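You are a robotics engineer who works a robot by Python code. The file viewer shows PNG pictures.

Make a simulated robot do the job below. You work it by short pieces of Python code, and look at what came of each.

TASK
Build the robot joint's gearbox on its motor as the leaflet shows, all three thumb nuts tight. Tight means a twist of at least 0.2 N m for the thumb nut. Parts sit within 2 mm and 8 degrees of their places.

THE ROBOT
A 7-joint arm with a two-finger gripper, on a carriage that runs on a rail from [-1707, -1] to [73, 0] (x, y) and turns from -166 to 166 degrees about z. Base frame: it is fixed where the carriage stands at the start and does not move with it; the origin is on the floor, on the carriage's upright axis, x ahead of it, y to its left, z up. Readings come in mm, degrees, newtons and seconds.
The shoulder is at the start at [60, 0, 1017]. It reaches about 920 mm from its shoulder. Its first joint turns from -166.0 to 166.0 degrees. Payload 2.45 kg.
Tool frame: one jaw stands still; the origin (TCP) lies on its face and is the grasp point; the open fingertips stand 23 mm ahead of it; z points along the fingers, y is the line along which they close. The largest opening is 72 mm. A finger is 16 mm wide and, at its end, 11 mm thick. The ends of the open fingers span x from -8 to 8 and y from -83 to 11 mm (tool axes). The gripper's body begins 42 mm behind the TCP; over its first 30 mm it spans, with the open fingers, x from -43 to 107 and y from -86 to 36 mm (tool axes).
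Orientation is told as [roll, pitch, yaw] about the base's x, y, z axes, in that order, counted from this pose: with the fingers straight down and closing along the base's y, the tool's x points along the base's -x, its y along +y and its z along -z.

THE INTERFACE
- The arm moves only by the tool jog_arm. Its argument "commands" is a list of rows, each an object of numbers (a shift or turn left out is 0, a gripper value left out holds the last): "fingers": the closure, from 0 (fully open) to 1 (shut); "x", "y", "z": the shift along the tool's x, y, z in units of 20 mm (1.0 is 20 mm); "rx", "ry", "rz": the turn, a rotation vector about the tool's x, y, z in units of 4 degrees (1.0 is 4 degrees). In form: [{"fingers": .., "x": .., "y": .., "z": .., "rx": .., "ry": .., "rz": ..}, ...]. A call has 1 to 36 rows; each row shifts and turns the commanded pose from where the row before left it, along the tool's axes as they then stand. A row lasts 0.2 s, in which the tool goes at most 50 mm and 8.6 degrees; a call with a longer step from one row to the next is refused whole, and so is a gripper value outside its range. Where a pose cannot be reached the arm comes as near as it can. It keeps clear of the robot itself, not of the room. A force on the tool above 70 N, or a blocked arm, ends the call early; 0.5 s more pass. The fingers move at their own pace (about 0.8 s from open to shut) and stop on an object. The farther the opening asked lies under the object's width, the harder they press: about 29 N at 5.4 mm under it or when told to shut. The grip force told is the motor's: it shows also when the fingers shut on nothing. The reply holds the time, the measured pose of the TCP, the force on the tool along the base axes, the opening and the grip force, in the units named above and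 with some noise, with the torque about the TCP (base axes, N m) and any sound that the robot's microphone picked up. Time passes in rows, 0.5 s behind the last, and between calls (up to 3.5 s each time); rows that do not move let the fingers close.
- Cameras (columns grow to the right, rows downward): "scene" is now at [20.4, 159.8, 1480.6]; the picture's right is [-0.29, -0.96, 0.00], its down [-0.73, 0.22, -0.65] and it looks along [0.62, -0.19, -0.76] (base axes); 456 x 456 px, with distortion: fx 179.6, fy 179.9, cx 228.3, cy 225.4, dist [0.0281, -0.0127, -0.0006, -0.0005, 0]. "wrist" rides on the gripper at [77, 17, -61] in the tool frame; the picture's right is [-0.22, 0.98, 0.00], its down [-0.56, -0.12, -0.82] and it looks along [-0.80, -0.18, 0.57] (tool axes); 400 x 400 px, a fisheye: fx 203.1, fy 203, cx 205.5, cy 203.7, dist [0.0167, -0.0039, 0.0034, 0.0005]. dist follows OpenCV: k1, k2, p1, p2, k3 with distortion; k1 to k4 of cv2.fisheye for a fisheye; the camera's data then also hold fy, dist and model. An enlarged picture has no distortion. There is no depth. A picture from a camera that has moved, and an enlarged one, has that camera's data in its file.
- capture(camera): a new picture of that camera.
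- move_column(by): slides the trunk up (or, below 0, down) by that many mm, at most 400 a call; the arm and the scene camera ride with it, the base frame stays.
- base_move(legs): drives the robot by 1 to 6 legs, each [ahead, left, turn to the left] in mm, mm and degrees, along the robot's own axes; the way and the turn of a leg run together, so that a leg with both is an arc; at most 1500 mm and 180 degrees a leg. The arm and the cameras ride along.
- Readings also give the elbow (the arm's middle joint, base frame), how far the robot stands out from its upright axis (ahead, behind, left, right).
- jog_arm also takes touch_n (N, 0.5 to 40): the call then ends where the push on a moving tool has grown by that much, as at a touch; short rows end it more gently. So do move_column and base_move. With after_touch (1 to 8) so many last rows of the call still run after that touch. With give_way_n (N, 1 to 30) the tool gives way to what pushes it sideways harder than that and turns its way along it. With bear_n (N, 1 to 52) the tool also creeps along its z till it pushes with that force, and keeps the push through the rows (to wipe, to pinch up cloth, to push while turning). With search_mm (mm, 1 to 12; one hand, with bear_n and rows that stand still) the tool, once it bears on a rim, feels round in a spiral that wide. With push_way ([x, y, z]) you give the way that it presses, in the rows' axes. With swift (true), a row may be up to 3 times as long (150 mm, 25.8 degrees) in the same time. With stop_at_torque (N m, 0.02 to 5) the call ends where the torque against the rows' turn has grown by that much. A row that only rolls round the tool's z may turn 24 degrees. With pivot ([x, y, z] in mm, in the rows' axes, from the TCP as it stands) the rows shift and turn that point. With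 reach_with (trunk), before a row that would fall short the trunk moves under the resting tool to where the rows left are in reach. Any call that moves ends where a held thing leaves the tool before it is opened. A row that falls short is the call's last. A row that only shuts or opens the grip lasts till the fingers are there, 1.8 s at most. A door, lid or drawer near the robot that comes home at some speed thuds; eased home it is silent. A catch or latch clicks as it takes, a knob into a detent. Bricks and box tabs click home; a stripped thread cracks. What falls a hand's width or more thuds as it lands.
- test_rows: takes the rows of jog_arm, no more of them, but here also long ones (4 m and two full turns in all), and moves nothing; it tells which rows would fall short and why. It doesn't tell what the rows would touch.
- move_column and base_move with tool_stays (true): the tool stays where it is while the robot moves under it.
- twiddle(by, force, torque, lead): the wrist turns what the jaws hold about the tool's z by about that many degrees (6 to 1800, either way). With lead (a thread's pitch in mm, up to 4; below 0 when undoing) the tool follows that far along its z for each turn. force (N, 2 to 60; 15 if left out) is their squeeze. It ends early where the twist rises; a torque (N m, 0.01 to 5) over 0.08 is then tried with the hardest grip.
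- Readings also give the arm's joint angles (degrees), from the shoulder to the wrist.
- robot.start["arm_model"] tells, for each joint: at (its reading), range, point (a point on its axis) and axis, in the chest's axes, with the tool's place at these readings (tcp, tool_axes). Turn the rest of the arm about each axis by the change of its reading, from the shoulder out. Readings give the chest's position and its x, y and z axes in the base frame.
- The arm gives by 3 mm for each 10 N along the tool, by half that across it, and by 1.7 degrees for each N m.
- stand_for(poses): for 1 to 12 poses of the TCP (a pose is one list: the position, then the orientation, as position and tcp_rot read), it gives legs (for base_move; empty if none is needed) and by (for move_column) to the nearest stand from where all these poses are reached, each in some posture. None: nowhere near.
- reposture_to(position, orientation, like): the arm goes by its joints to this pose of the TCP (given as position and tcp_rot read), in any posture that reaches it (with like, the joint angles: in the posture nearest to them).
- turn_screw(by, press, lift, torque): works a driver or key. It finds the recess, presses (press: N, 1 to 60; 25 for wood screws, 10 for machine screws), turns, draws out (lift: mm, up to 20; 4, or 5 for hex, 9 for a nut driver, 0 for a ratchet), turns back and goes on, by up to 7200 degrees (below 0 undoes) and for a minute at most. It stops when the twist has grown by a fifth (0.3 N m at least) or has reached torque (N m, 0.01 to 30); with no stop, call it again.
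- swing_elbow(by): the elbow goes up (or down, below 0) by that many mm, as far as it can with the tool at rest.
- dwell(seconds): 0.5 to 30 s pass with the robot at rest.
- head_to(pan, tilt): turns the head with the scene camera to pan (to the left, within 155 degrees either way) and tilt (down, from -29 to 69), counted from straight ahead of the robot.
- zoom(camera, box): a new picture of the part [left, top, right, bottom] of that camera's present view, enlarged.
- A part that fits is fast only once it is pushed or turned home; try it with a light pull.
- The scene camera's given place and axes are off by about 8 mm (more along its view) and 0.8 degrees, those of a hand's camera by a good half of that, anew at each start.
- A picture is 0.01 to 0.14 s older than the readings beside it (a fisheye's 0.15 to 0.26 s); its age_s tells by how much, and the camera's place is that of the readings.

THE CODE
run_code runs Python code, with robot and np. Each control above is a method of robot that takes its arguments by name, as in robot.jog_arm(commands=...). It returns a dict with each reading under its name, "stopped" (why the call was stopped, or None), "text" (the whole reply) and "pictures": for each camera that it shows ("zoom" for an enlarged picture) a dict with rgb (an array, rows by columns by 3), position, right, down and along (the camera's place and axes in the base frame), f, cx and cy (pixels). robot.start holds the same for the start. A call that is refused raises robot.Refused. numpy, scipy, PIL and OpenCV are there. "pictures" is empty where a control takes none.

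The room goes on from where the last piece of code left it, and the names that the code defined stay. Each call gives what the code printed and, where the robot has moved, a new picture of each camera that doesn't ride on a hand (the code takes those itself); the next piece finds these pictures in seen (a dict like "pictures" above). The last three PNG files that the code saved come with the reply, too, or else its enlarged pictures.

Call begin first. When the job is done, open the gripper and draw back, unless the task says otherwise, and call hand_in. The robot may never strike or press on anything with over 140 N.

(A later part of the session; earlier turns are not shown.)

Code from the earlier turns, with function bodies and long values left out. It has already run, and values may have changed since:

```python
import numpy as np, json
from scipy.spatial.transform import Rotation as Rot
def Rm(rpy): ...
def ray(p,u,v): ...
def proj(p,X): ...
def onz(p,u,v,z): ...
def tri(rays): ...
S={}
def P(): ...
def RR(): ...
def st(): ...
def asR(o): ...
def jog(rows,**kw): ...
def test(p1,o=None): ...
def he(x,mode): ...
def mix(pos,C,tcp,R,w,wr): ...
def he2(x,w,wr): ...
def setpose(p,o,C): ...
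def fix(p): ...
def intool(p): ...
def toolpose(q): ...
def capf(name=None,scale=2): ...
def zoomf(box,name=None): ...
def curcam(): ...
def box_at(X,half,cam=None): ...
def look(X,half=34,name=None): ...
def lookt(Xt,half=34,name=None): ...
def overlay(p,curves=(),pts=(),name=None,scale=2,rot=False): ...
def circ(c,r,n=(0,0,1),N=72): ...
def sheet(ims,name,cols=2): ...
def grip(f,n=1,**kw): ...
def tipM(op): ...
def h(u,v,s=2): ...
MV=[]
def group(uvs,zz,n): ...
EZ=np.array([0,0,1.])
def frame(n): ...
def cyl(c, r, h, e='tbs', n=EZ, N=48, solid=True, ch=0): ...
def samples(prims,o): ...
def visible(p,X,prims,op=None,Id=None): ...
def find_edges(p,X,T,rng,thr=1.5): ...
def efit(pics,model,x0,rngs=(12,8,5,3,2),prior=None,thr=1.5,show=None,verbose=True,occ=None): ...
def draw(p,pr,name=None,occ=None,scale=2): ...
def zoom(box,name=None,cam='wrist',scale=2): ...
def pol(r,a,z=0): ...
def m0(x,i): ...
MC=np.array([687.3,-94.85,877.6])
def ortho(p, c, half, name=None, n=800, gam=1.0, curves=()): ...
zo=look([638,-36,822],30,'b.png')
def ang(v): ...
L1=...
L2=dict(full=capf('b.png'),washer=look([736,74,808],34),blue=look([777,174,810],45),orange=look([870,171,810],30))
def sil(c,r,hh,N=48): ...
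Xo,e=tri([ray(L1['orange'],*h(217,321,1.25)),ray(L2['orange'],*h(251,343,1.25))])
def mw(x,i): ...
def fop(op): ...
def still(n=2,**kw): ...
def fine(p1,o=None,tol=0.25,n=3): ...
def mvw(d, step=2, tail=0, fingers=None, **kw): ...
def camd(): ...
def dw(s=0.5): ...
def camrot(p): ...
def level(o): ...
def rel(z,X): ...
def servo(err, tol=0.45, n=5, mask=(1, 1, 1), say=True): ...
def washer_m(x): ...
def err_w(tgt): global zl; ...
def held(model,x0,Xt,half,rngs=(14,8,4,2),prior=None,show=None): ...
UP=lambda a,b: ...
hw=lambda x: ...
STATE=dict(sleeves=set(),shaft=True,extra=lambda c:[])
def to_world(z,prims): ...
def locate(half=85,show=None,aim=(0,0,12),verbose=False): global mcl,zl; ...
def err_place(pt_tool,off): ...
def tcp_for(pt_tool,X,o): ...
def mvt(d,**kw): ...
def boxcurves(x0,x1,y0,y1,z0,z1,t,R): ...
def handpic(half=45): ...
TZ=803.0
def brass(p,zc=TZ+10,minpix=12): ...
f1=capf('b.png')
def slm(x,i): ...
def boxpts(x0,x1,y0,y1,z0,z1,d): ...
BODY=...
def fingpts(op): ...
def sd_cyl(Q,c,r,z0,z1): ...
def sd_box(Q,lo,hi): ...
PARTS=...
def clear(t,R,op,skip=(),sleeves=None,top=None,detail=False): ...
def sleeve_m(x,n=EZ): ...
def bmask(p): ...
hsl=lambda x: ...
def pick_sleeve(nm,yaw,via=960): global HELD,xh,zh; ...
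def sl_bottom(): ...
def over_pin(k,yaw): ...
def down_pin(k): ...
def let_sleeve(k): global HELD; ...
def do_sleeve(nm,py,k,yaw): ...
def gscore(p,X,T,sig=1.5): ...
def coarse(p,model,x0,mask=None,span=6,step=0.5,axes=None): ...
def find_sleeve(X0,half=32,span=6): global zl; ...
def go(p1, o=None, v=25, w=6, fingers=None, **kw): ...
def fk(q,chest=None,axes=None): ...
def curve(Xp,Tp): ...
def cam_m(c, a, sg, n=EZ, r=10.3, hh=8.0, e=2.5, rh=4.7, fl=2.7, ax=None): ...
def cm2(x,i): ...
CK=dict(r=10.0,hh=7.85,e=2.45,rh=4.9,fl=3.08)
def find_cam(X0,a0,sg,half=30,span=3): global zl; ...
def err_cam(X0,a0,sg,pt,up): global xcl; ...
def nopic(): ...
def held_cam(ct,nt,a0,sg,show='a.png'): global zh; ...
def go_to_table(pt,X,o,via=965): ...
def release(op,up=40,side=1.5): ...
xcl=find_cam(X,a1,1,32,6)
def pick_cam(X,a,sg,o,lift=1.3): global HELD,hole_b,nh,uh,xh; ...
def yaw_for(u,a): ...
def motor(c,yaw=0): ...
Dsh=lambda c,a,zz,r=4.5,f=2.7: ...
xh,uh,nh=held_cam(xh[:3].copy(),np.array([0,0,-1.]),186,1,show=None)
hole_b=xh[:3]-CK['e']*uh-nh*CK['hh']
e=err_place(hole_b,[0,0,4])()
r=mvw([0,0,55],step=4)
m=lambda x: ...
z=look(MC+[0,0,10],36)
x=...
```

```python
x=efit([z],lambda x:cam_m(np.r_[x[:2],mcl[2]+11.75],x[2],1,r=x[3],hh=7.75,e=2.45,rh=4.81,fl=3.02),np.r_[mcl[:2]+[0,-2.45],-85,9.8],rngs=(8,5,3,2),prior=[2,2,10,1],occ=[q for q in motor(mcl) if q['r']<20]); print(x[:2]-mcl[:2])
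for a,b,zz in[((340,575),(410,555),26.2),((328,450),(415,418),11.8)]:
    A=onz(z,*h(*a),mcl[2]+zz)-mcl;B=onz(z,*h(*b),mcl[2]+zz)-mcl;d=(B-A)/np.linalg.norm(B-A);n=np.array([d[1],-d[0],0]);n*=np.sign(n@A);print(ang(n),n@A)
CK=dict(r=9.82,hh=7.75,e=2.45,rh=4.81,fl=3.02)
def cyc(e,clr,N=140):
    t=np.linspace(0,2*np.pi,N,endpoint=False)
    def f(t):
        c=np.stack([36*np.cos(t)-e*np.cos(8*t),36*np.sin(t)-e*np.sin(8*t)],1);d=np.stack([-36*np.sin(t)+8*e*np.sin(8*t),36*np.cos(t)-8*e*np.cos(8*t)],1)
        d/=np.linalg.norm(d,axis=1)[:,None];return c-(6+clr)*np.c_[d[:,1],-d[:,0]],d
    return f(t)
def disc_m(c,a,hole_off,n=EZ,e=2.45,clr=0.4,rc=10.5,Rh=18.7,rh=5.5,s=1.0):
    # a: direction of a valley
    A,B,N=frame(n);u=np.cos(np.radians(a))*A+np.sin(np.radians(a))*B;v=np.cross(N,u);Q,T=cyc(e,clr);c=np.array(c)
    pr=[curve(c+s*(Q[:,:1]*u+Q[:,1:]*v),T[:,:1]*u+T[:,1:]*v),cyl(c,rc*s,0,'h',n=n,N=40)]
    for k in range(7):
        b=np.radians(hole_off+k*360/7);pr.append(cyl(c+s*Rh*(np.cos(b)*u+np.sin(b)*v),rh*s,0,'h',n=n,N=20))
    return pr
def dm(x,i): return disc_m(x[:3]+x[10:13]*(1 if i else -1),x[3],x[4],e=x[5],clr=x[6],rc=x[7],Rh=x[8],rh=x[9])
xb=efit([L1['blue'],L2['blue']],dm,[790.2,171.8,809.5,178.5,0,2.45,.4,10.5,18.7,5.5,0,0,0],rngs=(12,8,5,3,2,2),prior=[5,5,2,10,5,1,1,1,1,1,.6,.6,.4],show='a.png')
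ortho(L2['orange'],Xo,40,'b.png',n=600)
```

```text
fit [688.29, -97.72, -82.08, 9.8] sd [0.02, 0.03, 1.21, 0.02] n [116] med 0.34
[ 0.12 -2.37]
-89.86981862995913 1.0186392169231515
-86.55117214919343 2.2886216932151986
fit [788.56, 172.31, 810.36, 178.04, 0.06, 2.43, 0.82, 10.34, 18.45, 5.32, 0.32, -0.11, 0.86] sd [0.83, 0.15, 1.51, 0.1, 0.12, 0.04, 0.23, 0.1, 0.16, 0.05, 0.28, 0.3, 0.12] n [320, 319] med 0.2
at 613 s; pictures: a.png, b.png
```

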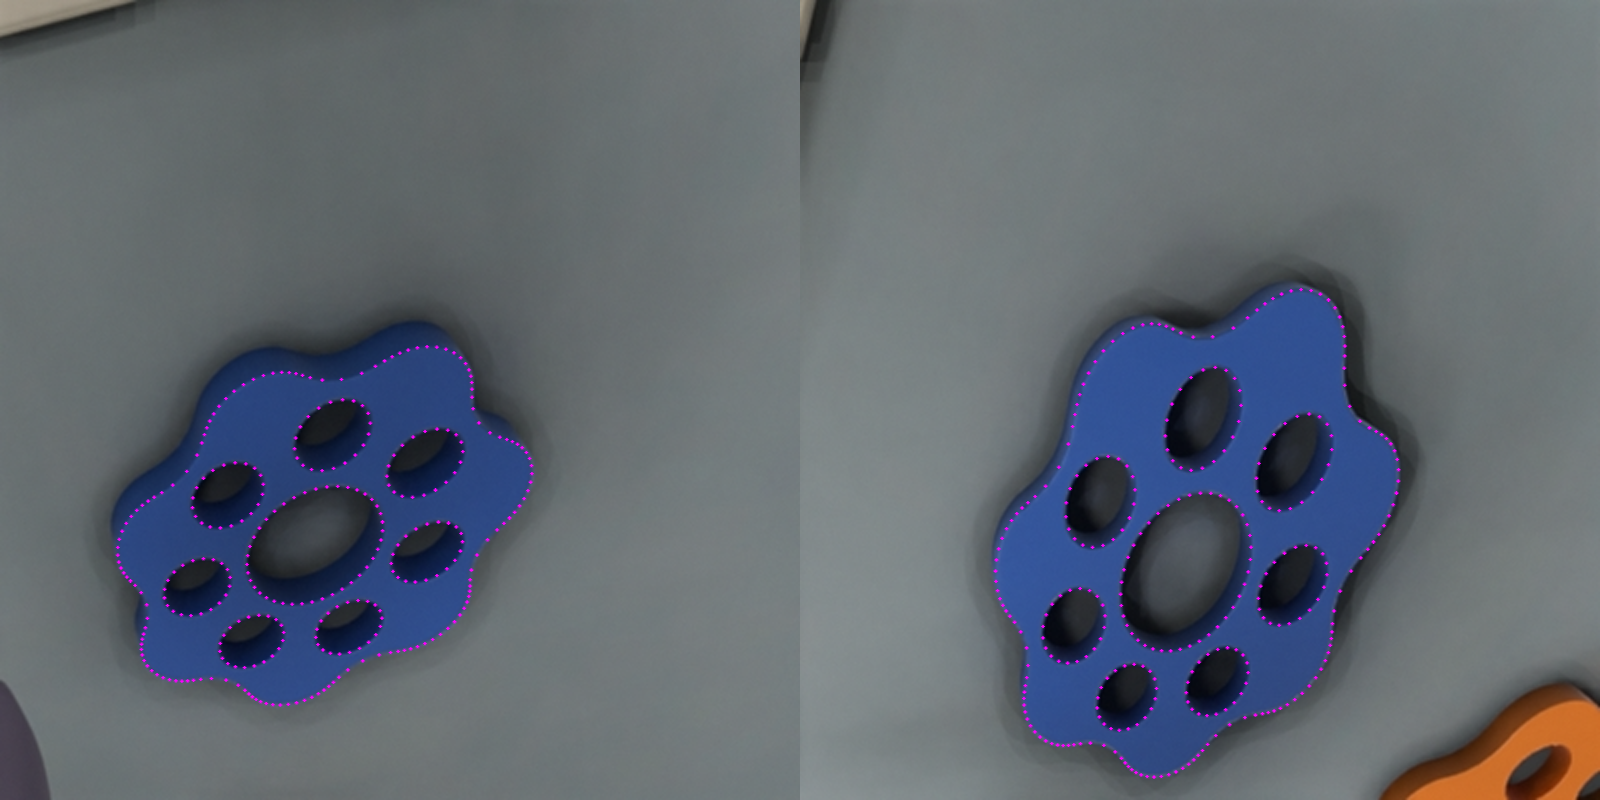

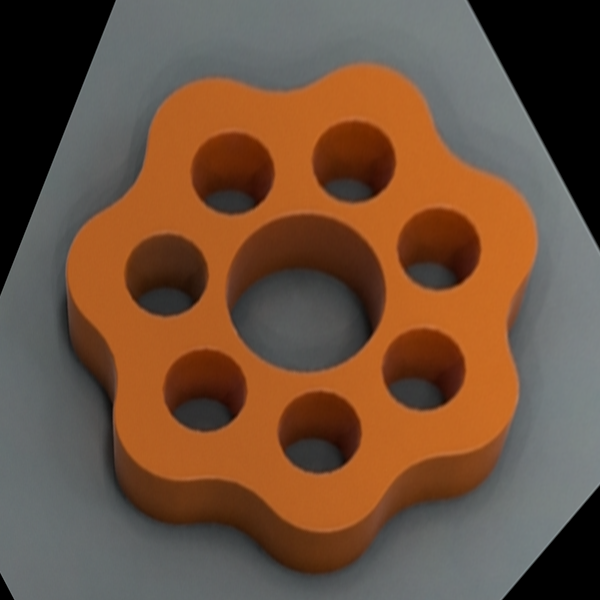

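```python
DK=dict(e=2.43,clr=0.82,rc=10.34,Rh=18.45,rh=5.32)
Q,_=cyc(2.43,.82,1400); print('valley pad',Q[(np.abs(Q[:,1])<8)&(Q[:,0]>0),0].max(),'lobe',Q[:,0].min())
STATE['extra']=lambda c:[cyl(c+[0.2,-0.4,4],22,4,''),cyl(c+[0.1,-2.4,11.75],9.82,7.75,'')]
def find_disc(X0,a0,off,half=75,span=0,s=1.0):
    global zl
    zl=look(np.array(X0),half);m=lambda x:disc_m(x[:3],x[3],off,s=s,**DK);x0=np.r_[X0,a0]
    if span: x0=coarse(zl,m,x0,span=span)
    return efit([zl],m,x0,rngs=(10,6,4,2,2),prior=[5,5,3,10],verbose=False)
def err_disc(X0,a0,off,pt,up=0):
    def g():
        global xdl
        xdl=find_disc(X0,a0,off,s=DS);t,R=toolpose(zl);return xdl[:3]+[0,0,up]-(t+R@np.array(pt))
    return g
DS=1.0
XD=xb[:3].copy(); aD=xb[3]-360/7; o=[0,0,aD-90]
go([700,0,980],[0,0,50],fingers=fop(68)); go(tcp_for([-0.4,-30.5,130],XD,o),o); go(tcp_for([-0.4,-30.5,28],XD,o),o); level(o)
servo(err_disc(XD,aD,0,[-0.4,-30.5,26]),tol=0.6,n=3); print(xdl)
r=mvw([0,0,-17],step=1,touch_n=3); dw(); print(bool(r['stopped']),st())
x=find_disc(XD,aD,0); print(rel(zl,x[:3]),x)
def dside(x,a,hh):
    pr=disc_m(x,a,0,**DK);b=disc_m(np.array(x)-[0,0,hh],a,0,**DK)[0];m=((b['X']-x)@(zl['position']-x)*1.0>0)
    rad=(b['X']-x)[:,:2];d=(zl['position']-x)[:2];m=(rad@d)/np.linalg.norm(rad,axis=1)/np.linalg.norm(d)>0.75
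    return m,b
m,_=dside(x[:3],x[3],7.7)
def thick(y):
    b=disc_m(x[:3]-[0,0,y[0]],x[3],0,**DK)[0];return [curve(b['X'][m],b['T'][m])]
efit([zl],thick,[7.7],rngs=(6,3,2)); draw(zl,disc_m(x[:3],x[3],0,**DK)+thick([7.7]),'a.png')
```

```text
valley pad 29.194032675650252 lobe -31.61
  err [ 0.14  0.69 -2.09]
  err [-0.03  0.21  0.44]
[788.35 173.19 810.23 126.76]
True t=637.5 p=[770.7, 197.5, 823.3] r=[-0.5, -0.1, 36.9] F=[-0.1, 0.9, 0.1] T=[-0.02, 0.03, 0.03] op=67.4 gf=0.0 stop=None
[  0.11 -29.82  13.13] [788.64 173.78 810.45 126.72]
fit [7.58] sd [0.06] n [33] med 0.17
at 637 s; pictures: scene, a.png
```

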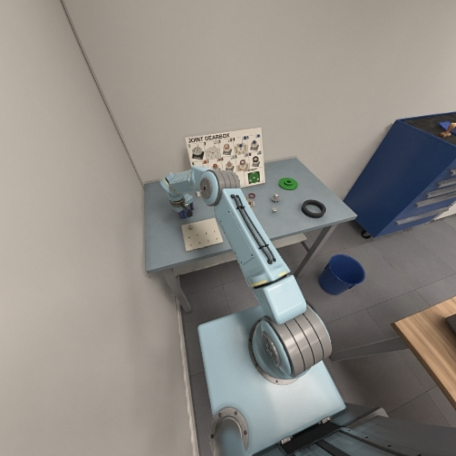

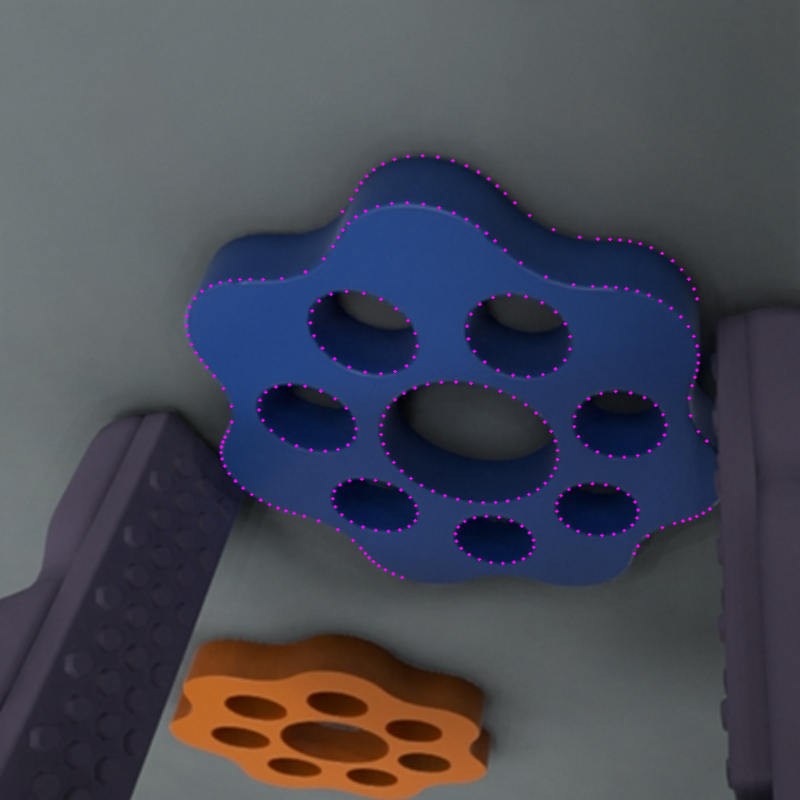

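```python
mvw([0,0,3.6]); dw(); level(o)
servo(err_disc(XD,aD,0,[-0.4,-29.2,16.9]),tol=0.5,n=3); ct=rel(zl,xdl[:3]); print(ct)
grip(fop(52),3); print(st()); mvw([0,0,25],step=4); dw()
def held_disc(x0,off,show='a.png',half=75):
    global zh
    m=lambda x:disc_m(x[:3],x[3],off,n=UP(x[4],x[5]),s=DS,**DK)
    zh=intool(lookt(np.array(x0[:3])+[0,0,2],half))
    x=efit([zh],m,x0,rngs=(12,8,5,3,2,2),prior=[3,3,3,10,4,4],show=show)
    A,B,N=frame(UP(x[4],x[5]));u=np.cos(np.radians(x[3]))*A+np.sin(np.radians(x[3]))*B
    return x,u,N
xh,uh,nh=held_disc(np.r_[ct+[0,0.8,0],90,0,0],0); print(uh,nh,st())
```

```text
err [ 0.84 -1.   -0.01]
  err [0.24 0.26 1.09]
  err [-0.07 -0.76 -0.46]
  err [0.24 0.2  0.61]
[ -0.71 -29.18  16.3 ]
t=646.0 p=[770.8, 196.1, 827.5] r=[0.2, -0.2, 36.8] F=[0.2, -0.3, -0.2] T=[0.04, -0.03, 0.0] op=59.8 gf=28.3 stop=None
fit [-0.74, -28.33, 16.24, 89.77, -0.23, 0.14] sd [0.1, 0.07, 0.12, 0.11, 0.14, 0.13] n [281] med 0.28
[-0.  1.  0.] [-0.  0. -1.] t=648.2 p=[770.6, 196.3, 852.3] r=[0.2, -0.2, 36.8] F=[0.2, -0.4, -0.1] T=[0.0, 0.02, 0.02] op=59.8 gf=28.3 stop=None
at 648 s; pictures: scene, a.png
```

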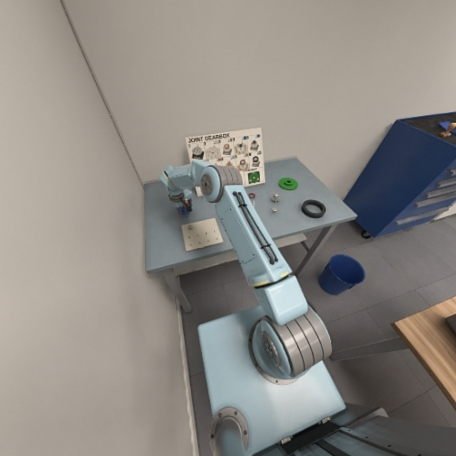

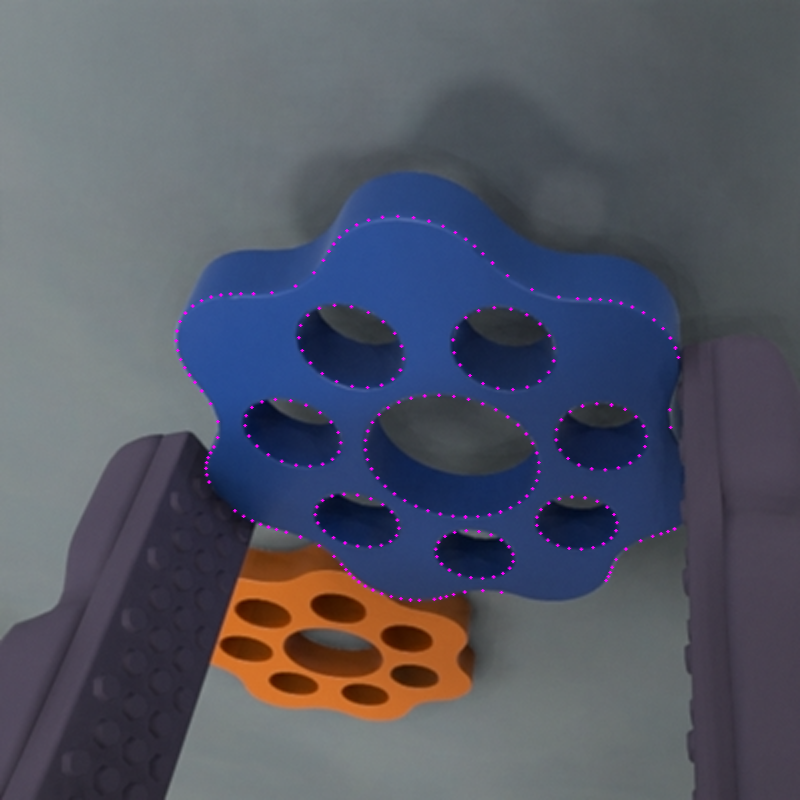

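```python
PARTS.pop('bdisc'); DT=7.6
db=xh[:3]-nh*DT; HELD=[cyl(xh[:3],32,DT,'',n=nh)]
yw=yaw_for(uh,115.6); o=[0,0,yw]; off=np.array([0.1,-2.45,0]); R=Rm(o)
print(yw,[clear(tcp_for(db,MC+off+[0,0,zz],R),R,64,skip=('plate','shaft'))['f'] for zz in(25,20,18)])
go([770,196,980]); go(tcp_for(db,MC+off+[0,0,70],o),o); go(tcp_for(db,MC+off+[0,0,33],o),o); level(o)
servo(err_place(db,off+[0,0,29]),tol=0.5,n=2)
r=mvw([0,0,-5],step=1,touch_n=4); dw(); print(r['stopped'])
servo(err_place(db,off+[0,0,23.5]),tol=0.4,n=4); _,x=locate(verbose=True); print(ang(toolpose(zl)[1]@uh)-x[3],st())
draw(zl,motor(mcl),'a.png',occ=to_world(zl,HELD));
```

```text
25.82577285687438 [(5.9, 'stud1'), (0.9, 'pin3'), (-0.5, 'pin3')]
  err [ 0.59  1.27 -2.93]
  err [ 0.15 -0.15 -0.2 ]
None
  err [ 0.24 -0.22 -0.45]
fit [687.85, -94.41, 876.91, 0.08] sd [0.04, 0.03, 0.11, 0.08] n [176] med 0.4
115.63690900418312 t=661.7 p=[674.2, -70.8, 924.8] r=[-0.3, -0.2, 26.0] F=[-0.7, 0.4, -0.8] T=[-0.01, -0.02, -0.01] op=59.8 gf=28.2 stop=None
at 662 s; pictures: scene, a.png
```

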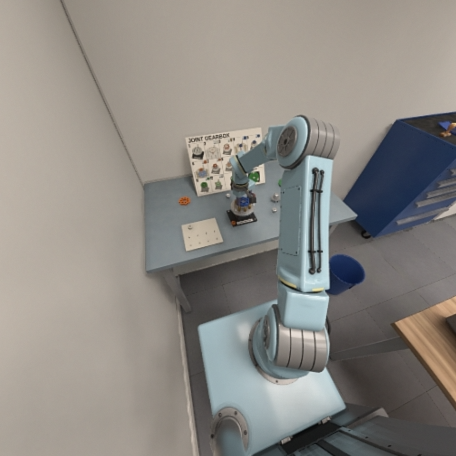

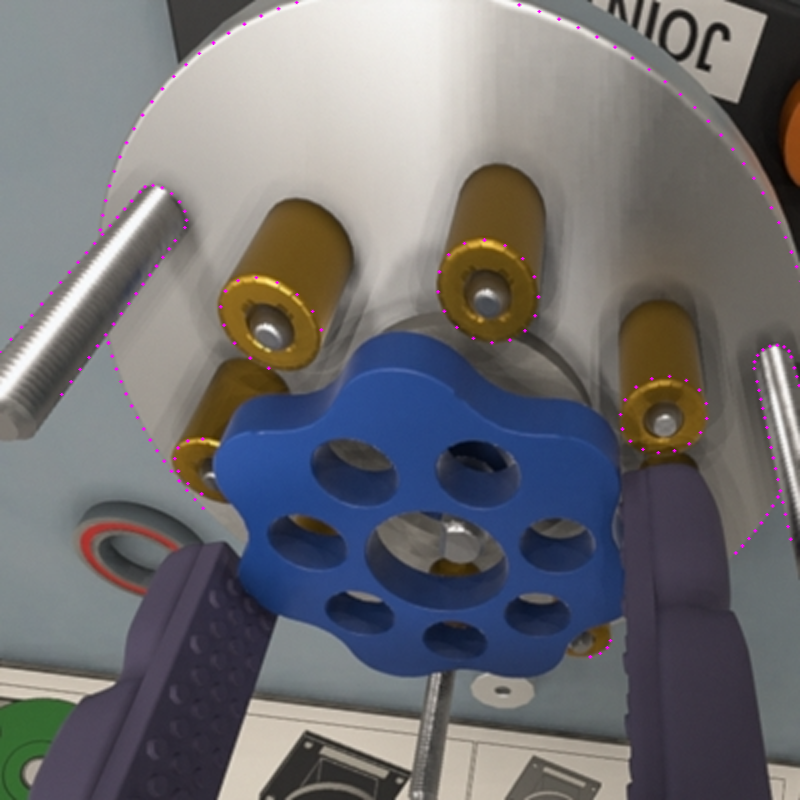

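```python
r=mvw([0,0,-7],step=1,touch_n=3); dw(); e=err_place(db,off)(); print(bool(r['stopped']),e,st())
z=look(MC+[0,0,20],80,'a.png')
```

```text
False [  0.02  -0.28 -17.75] t=663.9 p=[675.3, -71.2, 920.1] r=[-0.3, -0.2, 26.0] F=[-0.1, -0.6, 3.2] T=[0.01, 0.02, 0.01] op=59.8 gf=28.3 stop=None
at 664 s; pictures: scene, a.png
```

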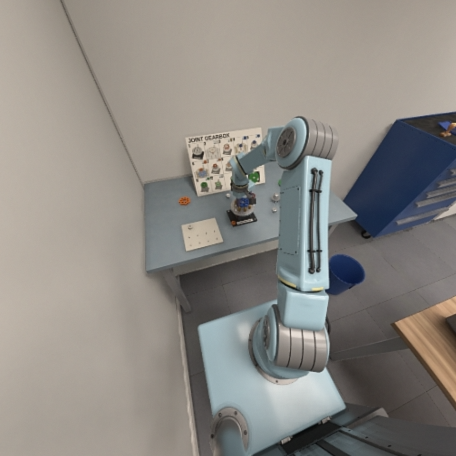

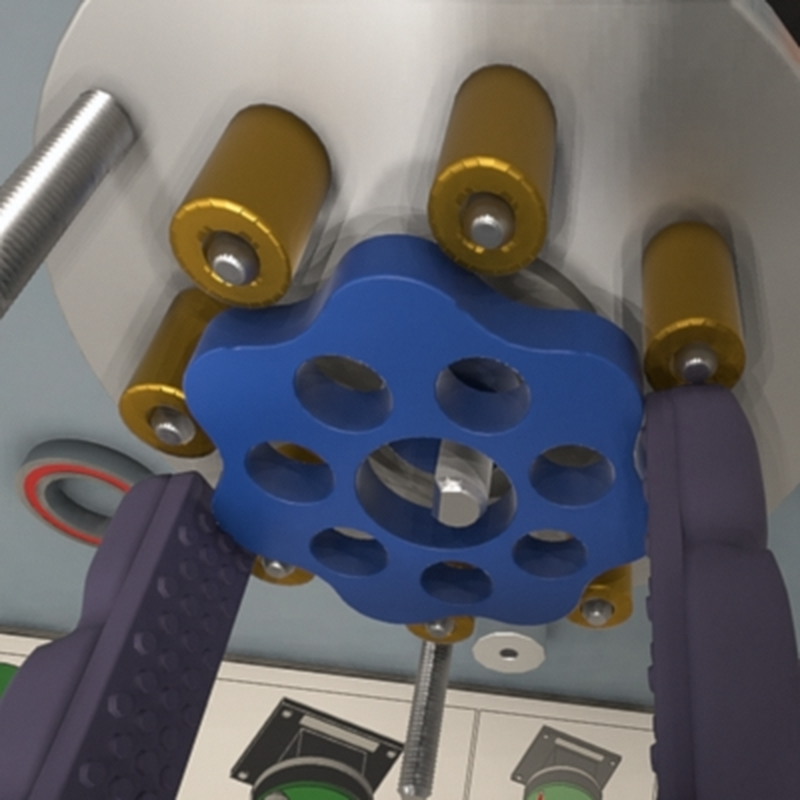

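```python
mvw([0,0,1.0]); dw(); print(st(),err_place(db,off)())
r=grip(fop(66),3); print([l for l in r['text'].split('\n') if 'sound' in l or 'hear' in l],st())
mvt([0,0.8,0]); mvw([0,0,45],step=4); dw(); HELD=[]
locate(verbose=True); z=look(MC+[0,0,10],60)
m=lambda x:disc_m(x[:3],x[3],0,n=[x[4]/57.3,x[5]/57.3,1],**DK)
occ=[q for q in motor(mcl) if q['r']<9]
x=efit([z],m,np.r_[mcl+off+[0,0,11.6],115.6,0,0],rngs=(10,6,3,2),prior=[3,3,3,10,5,5],occ=occ,show='a.png'); print(x[:3]-mcl)
```

```text
t=664.7 p=[675.3, -71.2, 920.1] r=[-0.3, -0.2, 26.0] F=[0.7, -0.1, -0.1] T=[0.03, -0.02, -0.01] op=59.8 gf=27.9 stop=None [  0.05  -0.29 -17.77]
[] t=665.7 p=[675.5, -71.3, 920.1] r=[0.1, 0.3, 26.0] F=[-0.4, -1.0, 0.0] T=[-0.02, 0.01, -0.02] op=65.9 gf=0.1 stop=None
fit [688.16, -94.66, 877.25, 0.24] sd [0.04, 0.04, 0.12, 0.09] n [338] med 0.38
fit [688.33, -96.8, 889.38, 115.14, 0.42, 0.39] sd [0.11, 0.03, 0.19, 0.12, 0.21, 0.21] n [296] med 0.34
[ 0.17 -2.14 12.12]
at 669 s; pictures: scene, a.png
```

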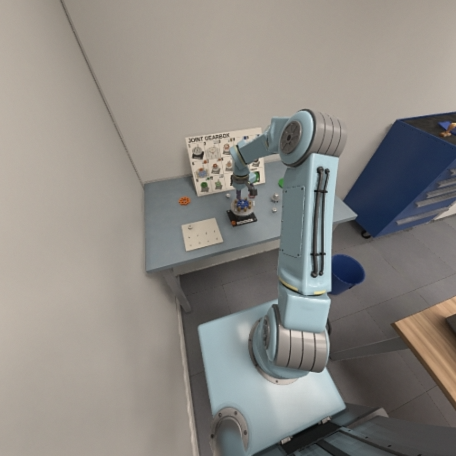

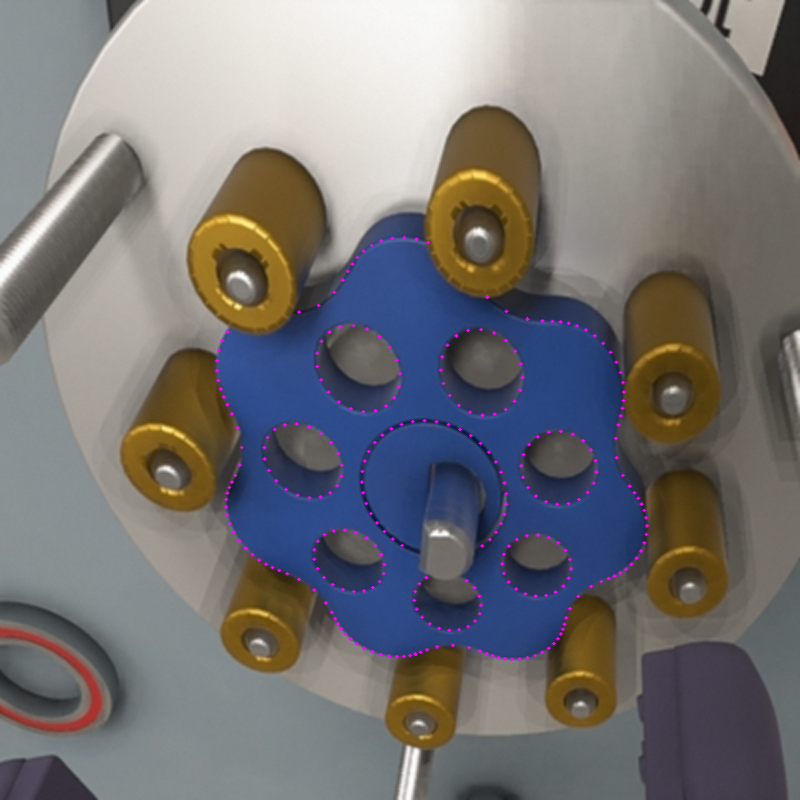

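```python
def disc_occ(c,dz,off): return [cyl(c+off+[0,0,dz],29,7.6,'')]
STATE['extra']=lambda c:disc_occ(c,11.8,np.array([0.1,-2.3,0]))
go([660,-40,975],[0,0,0],fingers=fop(30)); go([600,0,930],[0,0,-45]); 
XO=tri([ray(zo,*h(419,527)),ray(MV[0],*h(686,10))])[0]; print(XO)
o1=look([645,-38,818],36,'a.png'); 
go([620,30,900],[0,-10,-70]); o2=look([645,-38,818],36,'b.png')
```

```text
[645.59 -36.18 821.3 ]
at 679 s; pictures: scene, a.png, b.png
```

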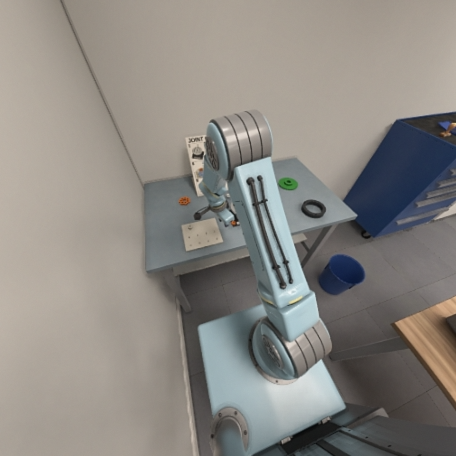

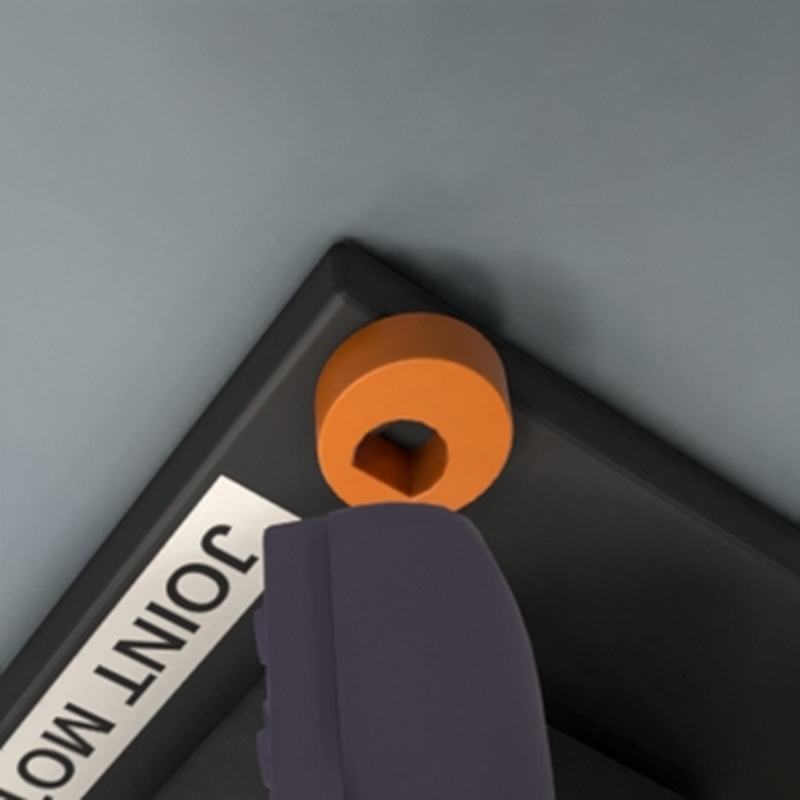

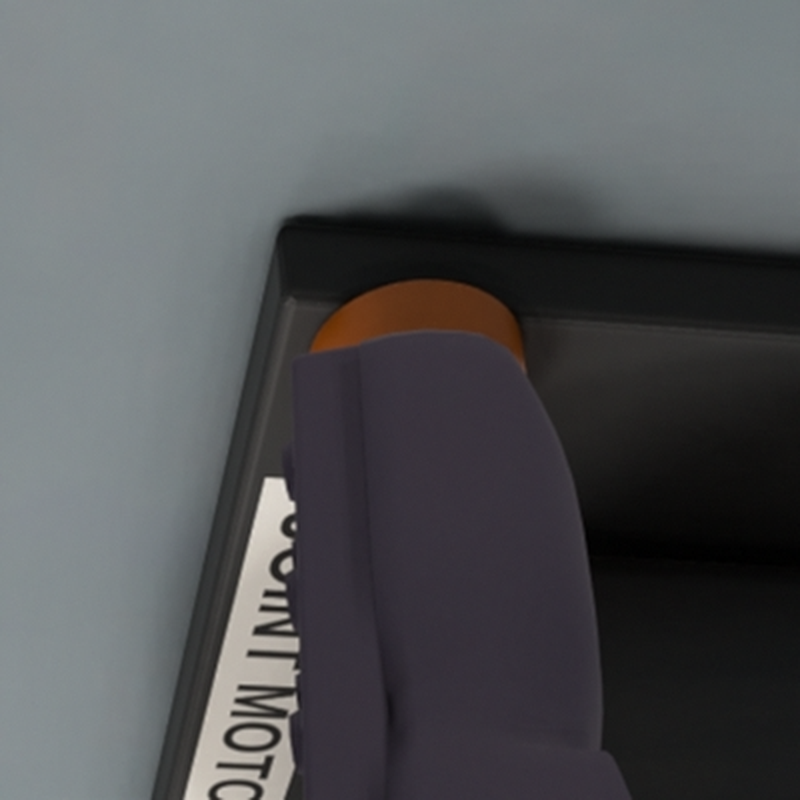

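```python
m=lambda x,i:cam_m(x[:3]+x[6:9]*(1 if i else -1),x[3],-1,n=[x[4]/57.3,x[5]/57.3,1],**CK)
x0=np.r_[646,-36.3,819.5,-85,0,0,0,0,0]; zo['op']=71
a=coarse(zo,lambda x:m(x,0),x0,span=3)[:3];b=coarse(o1,lambda x:m(x,0),x0,span=3)[:3];print(a,b); x0[:3]=(a+b)/2;x0[6:]=(b-a)/2
xo=efit([zo,o1],m,x0,rngs=(8,5,3,2),prior=[5,5,3,20,5,5,.6,.6,.5],show='a.png')
print(clear(P(),RR(),30)); PARTS['ocam']=(list(xo[:2]),10,xo[2]-TZ)
res=[]
for yaw in range(-100,21,10):
    for pit in(-15,-20,-25,-30,-35):
        R=Rm([0,pit,yaw]);t=tcp_for([-0.4,-11,17.5],xo[:3]-[0,0,2],R);c=clear(t,R,28,skip=('ocam',));res.append((min(c['f'][0],c['b'][0]),yaw,pit,c['b'][1]))
print(sorted(res,reverse=True)[:14])
```

```text
[647.  -36.3 819.5] [646.5 -36.3 819.5]
fit [645.19, -35.26, 823.4, -90.01, -0.05, -0.15, -0.33, 0.76, -0.27] sd [0.14, 0.12, 0.35, 0.82, 0.29, 0.32, 0.13, 0.12, 0.31] n [162, 119] med 0.25
{'f': (59.4, 'tray1'), 'b': (69.5, 'stud1')}
[(11.9, -50, -25, 'stud1'), (11.2, -50, -30, 'tray1'), (9.7, -60, -25, 'tray1'), (9.7, -70, -25, 'tray1'), (8.8, -40, -30, 'table'), (8.6, -40, -25, 'stud1'), (8.1, -80, -25, 'stud1'), (6.7, -40, -20, 'stud1'), (5.9, -90, -25, 'stud1'), (5.7, -30, -30, 'table'), (5.6, -30, -25, 'stud1'), (5.5, -30, -20, 'stud1'), (5.1, -50, -20, 'stud1'), (4.6, -60, -20, 'stud1')]
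at 679 s; pictures: a.png
```

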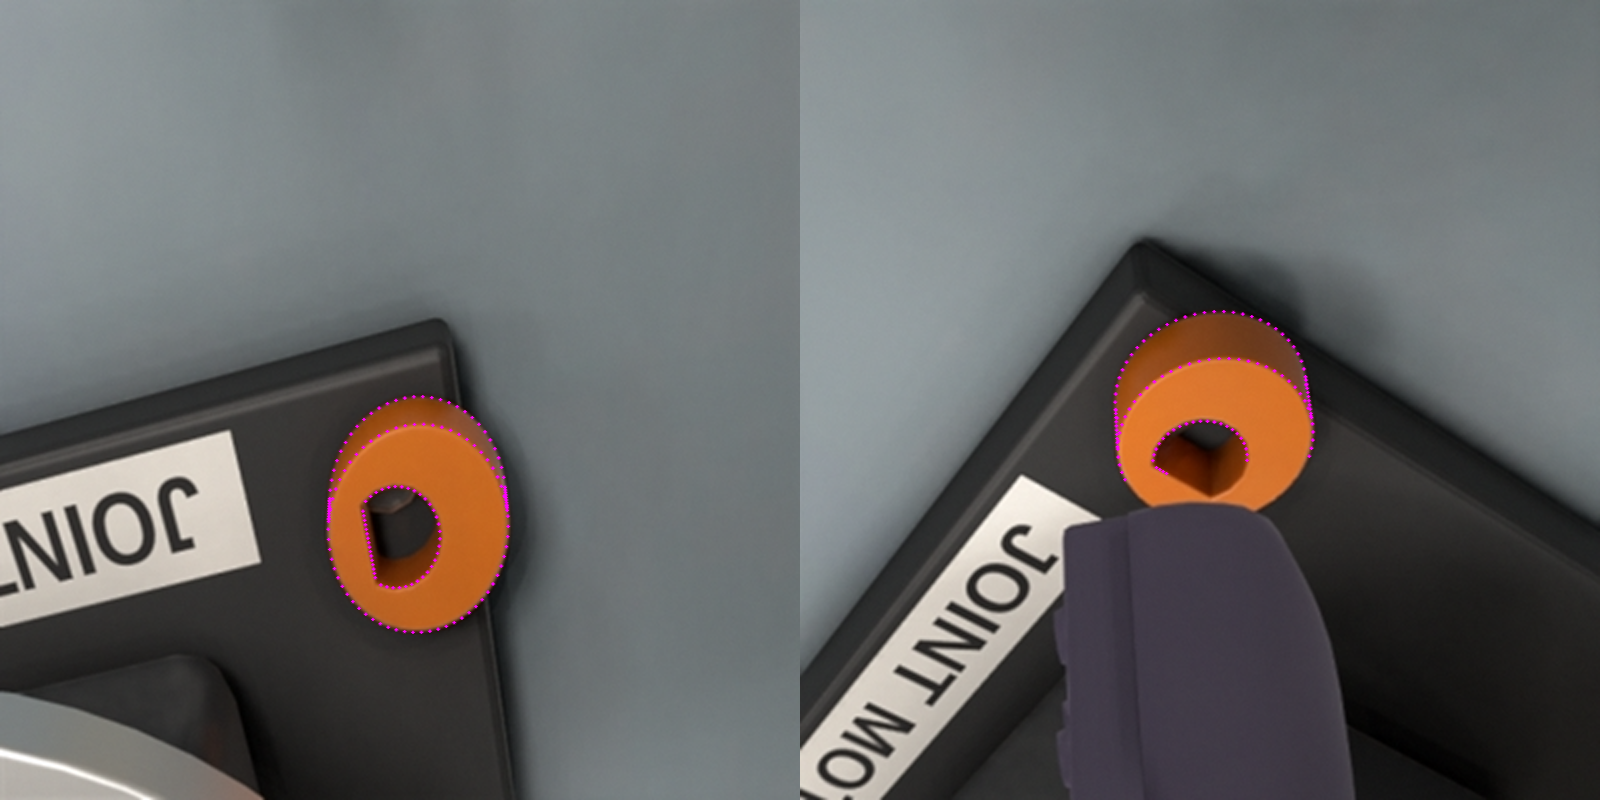

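```python
def pathclear(p1,o=None,op=None,skip=(),p0=None,R0_=None):
    p0=P() if p0 is None else np.array(p0);Ra=RR() if R0_ is None else R0_;Rb=asR(o);rv=Rot.from_matrix(Ra.T@Rb).as_rotvec()
    n=int(max(2,np.linalg.norm(np.array(p1)-p0)/6,np.degrees(np.linalg.norm(rv))/3));best=(1e9,)
    for s in np.linspace(0,1,n+1):
        t=p0+s*(np.array(p1)-p0)
        if t[2]>1060 and t[0]<750 and t[1]<200: continue
        c=clear(t,Ra@Rot.from_rotvec(rv*s).as_matrix(),S['opening'] if op is None else op,skip)
        best=min(best,c['f']+('f',round(s,2)),c['b']+('b',round(s,2)))
    return best
_go2=go
def go(p1,o=None,v=25,w=6,fingers=None,skip=(),margin=3,**kw):
    c=pathclear(p1,o,None,skip)
    if fingers is not None: c=min(c,pathclear(p1,o,72*(1-fingers),skip))
    if c[0]<margin: raise RuntimeError('path too close %s'%(c,))
    return _go2(p1,o,v,w,fingers,**kw)
PARTS['tray1']=([670,85],50,16)
oO=[0,-26,-50];XO=np.array([645.5,-35.7,822.5]);R=Rm(oO)
tg=tcp_for([-0.4,-11.3,17.5],XO-[0,0,2.5],R)
go(tg-R[:,2]*45+[0,0,10],oO,fingers=fop(28)); go(tg-R[:,2]*20,oO,skip=('ocam',)); level(oO)
x=find_cam(XO,-90,-1,32,4); print(x,st()); draw(zl,cam_m(x[:3],x[3],-1,**CK),'a.png',scale=1.5)
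sc=robot.capture(camera='scene')['pictures']['scene'];u,v=proj(sc,P()+[0,0,40]);zoom([u-38,v-38,u+38,v+38],'b.png',cam='scene',scale=1.5);
```

```text
[646.08 -35.46 820.89 -91.55] t=683.7 p=[643.1, -16.9, 854.0] r=[-0.1, -26.0, -49.9] F=[0.5, -0.1, -0.4] T=[-0.01, 0.02, -0.04] op=28.6 gf=0.0 stop=None
at 684 s; pictures: scene, a.png, b.png
```

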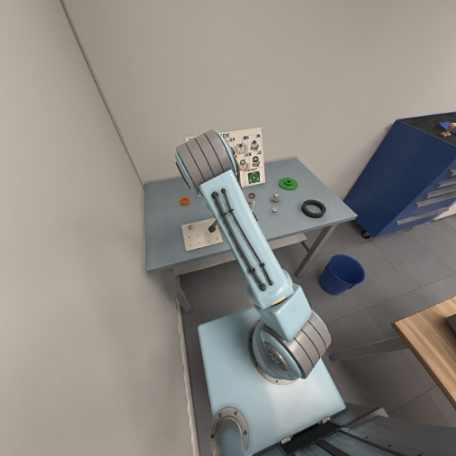

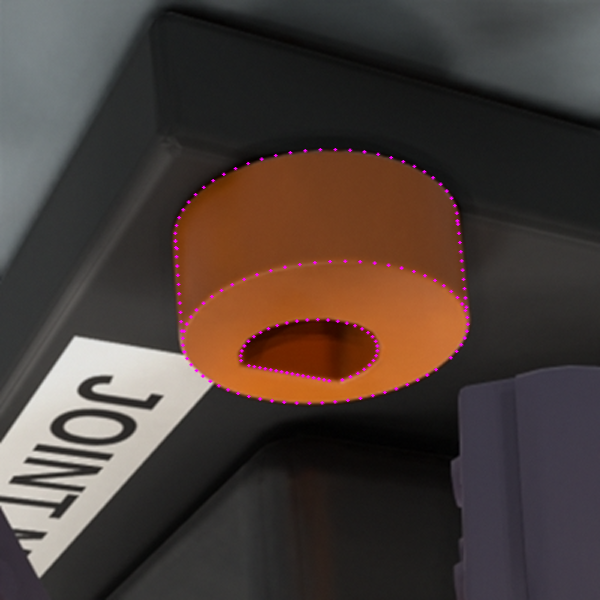

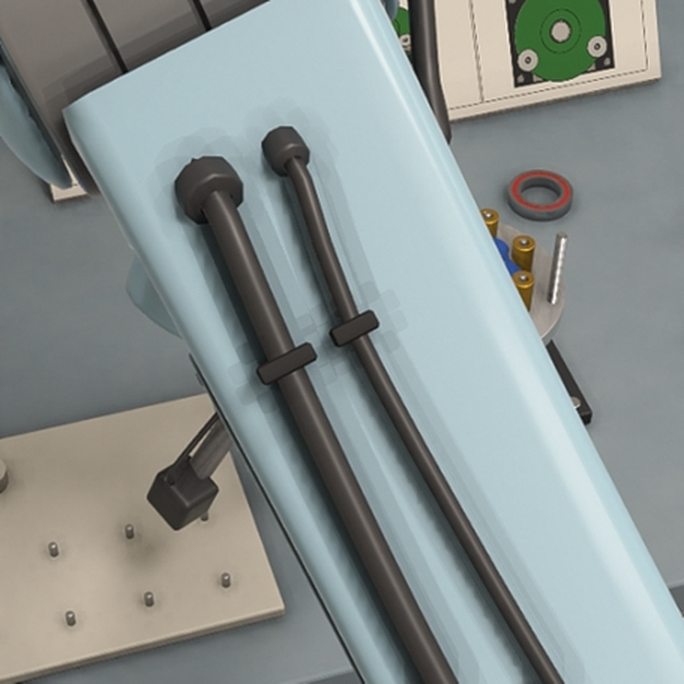

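```python
XO=x[:3].copy(); pt=[2.0,-11.3,20]
def errO(up):
    return err_cam(XO,-90,-1,pt,up)
e=errO(3)(); print(e,clear(P()+e,RR(),28,skip=('ocam',))); r=mvw(e,step=1.5,touch_n=3); dw(); print(r['stopped'])
servo(errO(3),tol=0.6,n=2)
r=mvw([0,0,-7.5],step=1,touch_n=3); dw(); print(bool(r['stopped']),st()); e=errO(-4.5)(); print(e)
draw(zl,cam_m(xcl[:3],xcl[3],-1,**CK),'a.png',scale=1.5)
```

```text
[  8.07  -6.22 -11.73] {'f': (8.9, 'motor'), 'b': (11.9, 'stud1')}
None
  err [0.14 0.18 0.75]
False t=689.0 p=[650.3, -21.9, 835.7] r=[-0.1, -26.0, -49.9] F=[0.0, -0.1, -0.3] T=[-0.04, -0.02, -0.02] op=28.6 gf=0.0 stop=None
[ 0.21 -0.23  0.16]
at 689 s; pictures: scene, a.png
```

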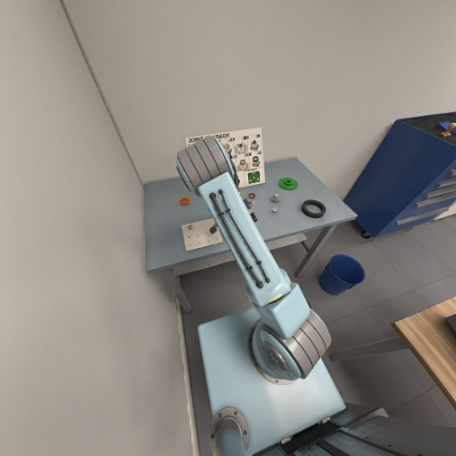

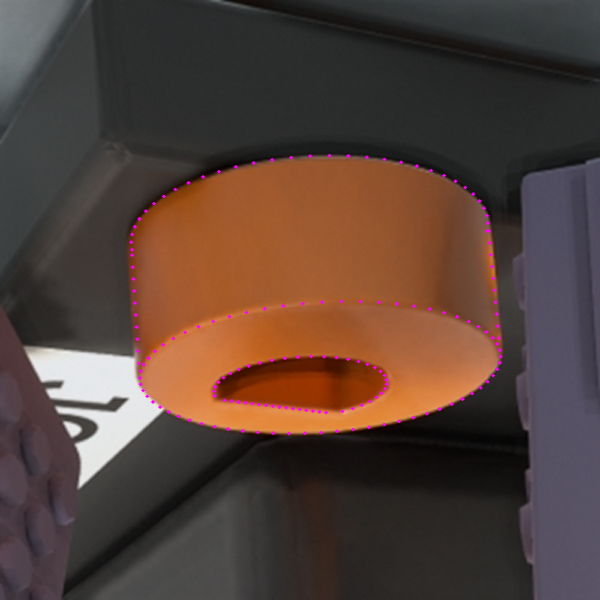

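```python
mvt([0,-1.2,0]); dw(); x=find_cam(XO,-90,-1); ct=rel(zl,x[:3]); Rl=toolpose(zl)[1]; nt=Rl.T@EZ; ut=Rl.T@pol(1,x[3]); print(ct)
grip(1,2); print(st()); PARTS.pop('ocam')
mvw([0,0,5],step=2,touch_n=6); r=mvw(-RR()[:,2]*30+[-8,10,0],step=4,touch_n=6); dw(); print(r['stopped'])
A,B,N=frame(nt); ct[1]=-S['opening']/2+0.4
xh,uh,nh=held_cam(ct,nt,np.degrees(np.arctan2(ut@B,ut@A)),-1); print(RR()@nh,ang(RR()@uh))
for X in([550,0],[555,-20],[545,-10]):
    o=[0,-26,0];tt=tcp_for(xh[:3],X+[TZ+7.7],o);print(tt,clear(tt,Rm(o),26,skip=('table',)),(tt+BODY@Rm(o).T)[(tt+BODY@Rm(o).T)[:,2]<TZ+8][:,0].max(),test(tt,o))
print([onz(f1,*h(*uv),TZ) for uv in[(300,158),(430,124),(560,110)]])
```

```text
[ -0.12 -10.58  14.74]
t=690.9 p=[650.2, -22.7, 834.3] r=[-0.1, -26.0, -49.9] F=[0.4, -0.4, 0.1] T=[-0.07, -0.01, -0.02] op=18.7 gf=28.9 stop=None
None
fit [-1.03, -8.89, 16.12, -37.8, -25.62, -0.45] sd [0.15, 0.06, 0.18, 1.11, 0.15, 0.18] n [123] med 0.38
[-0.01  0.    1.  ] -87.73869109873216
Traceback (most recent call last):
  File "code74", line 8, in <module>
    o=[0,-26,0];tt=tcp_for(xh[:3],X+[TZ+7.7],o);print(tt,clear(tt,Rm(o),26,skip=('table',)),(tt+BODY@Rm(o).T)[(tt+BODY@Rm(o).T)[:,2]<TZ+8][:,0].max(),test(tt,o))
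                                                                                            ~~~~~~~~~~~~~~~~~~~~~~~~~~~~~~~~~~~~~~~~~~~~~~~~~~~~~~~^^
ValueError: zero-size array to reduction operation maximum which has no identity
at 695 s; pictures: scene, a.png
```

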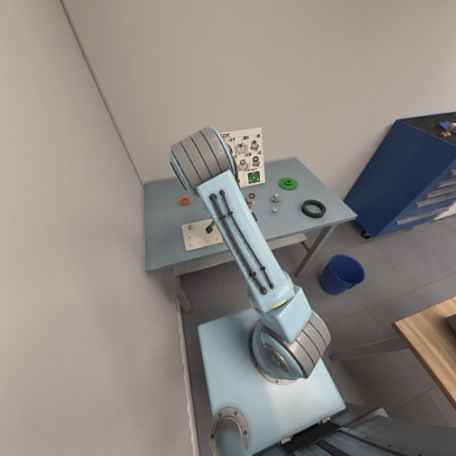

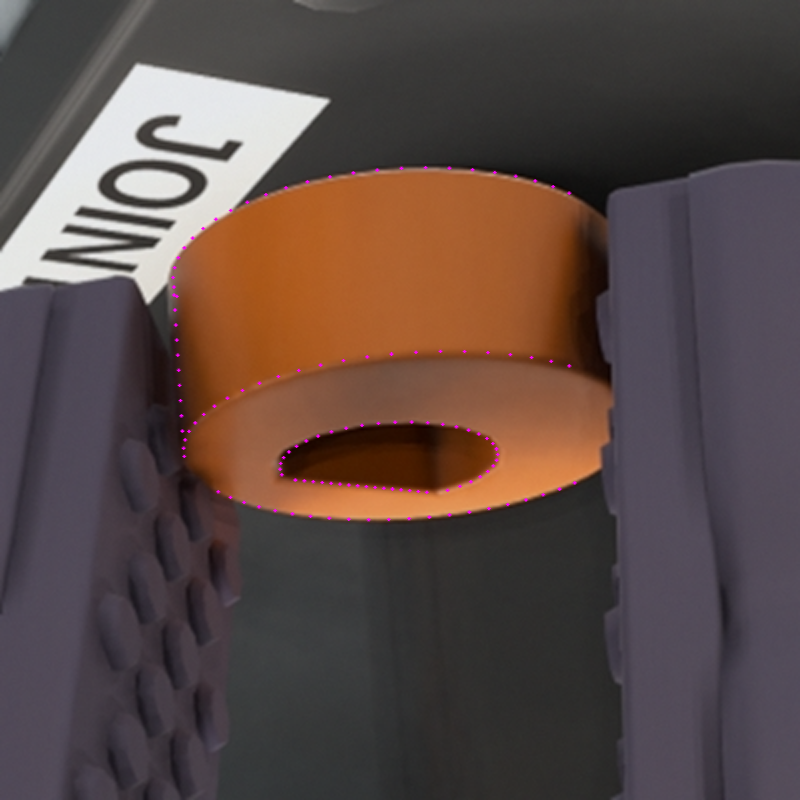

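```python
o=[0,-26,0];X=np.array([560,-10,TZ+7.7]);tt=tcp_for(xh[:3],X,o);print(tt,clear(tt,Rm(o),26),test(tt,o))
go([590,10,880]); go_to_table(xh[:3],X,o,via=880); a1=ang(RR()@uh); release(28,45)
for yw in(0,90,-90):
    R=Rm([0,0,yw]);print(yw,clear(tcp_for([-0.4,-9.2,22.5],MC+[0,2.45,11.8],R),R,23.5,skip=('plate','shaft'))['f'])
psi=a1+90; o=[0,0,psi]; print(a1,psi)
go(tcp_for([-0.4,-11.5,45],X,o),o,fingers=fop(28)); level(o)
xcl=find_cam(X,a1,-1,32,6); print(xcl); draw(zl,cam_m(xcl[:3],xcl[3],-1,**CK),'a.png',scale=1.5)
```

```text
[552.01  -1.11 824.73] {'f': (75.4, 'tray1'), 'b': (11.3, 'table')} every row is in reach
down True t=707.8 p=[551.9, -0.6, 824.9] r=[-0.1, -26.3, 0.0] F=[0.3, -0.2, 0.4] T=[-0.01, -0.02, -0.01] op=18.7 gf=28.9 stop=None
0 (4.6, 'sleeve2')
90 (3.1, 'sleeve0')
-90 (3.1, 'sleeve4')
-37.83943407691813 52.16056592308187
[560.37 -10.54 811.21 -38.03]
at 717 s; pictures: scene, a.png
```

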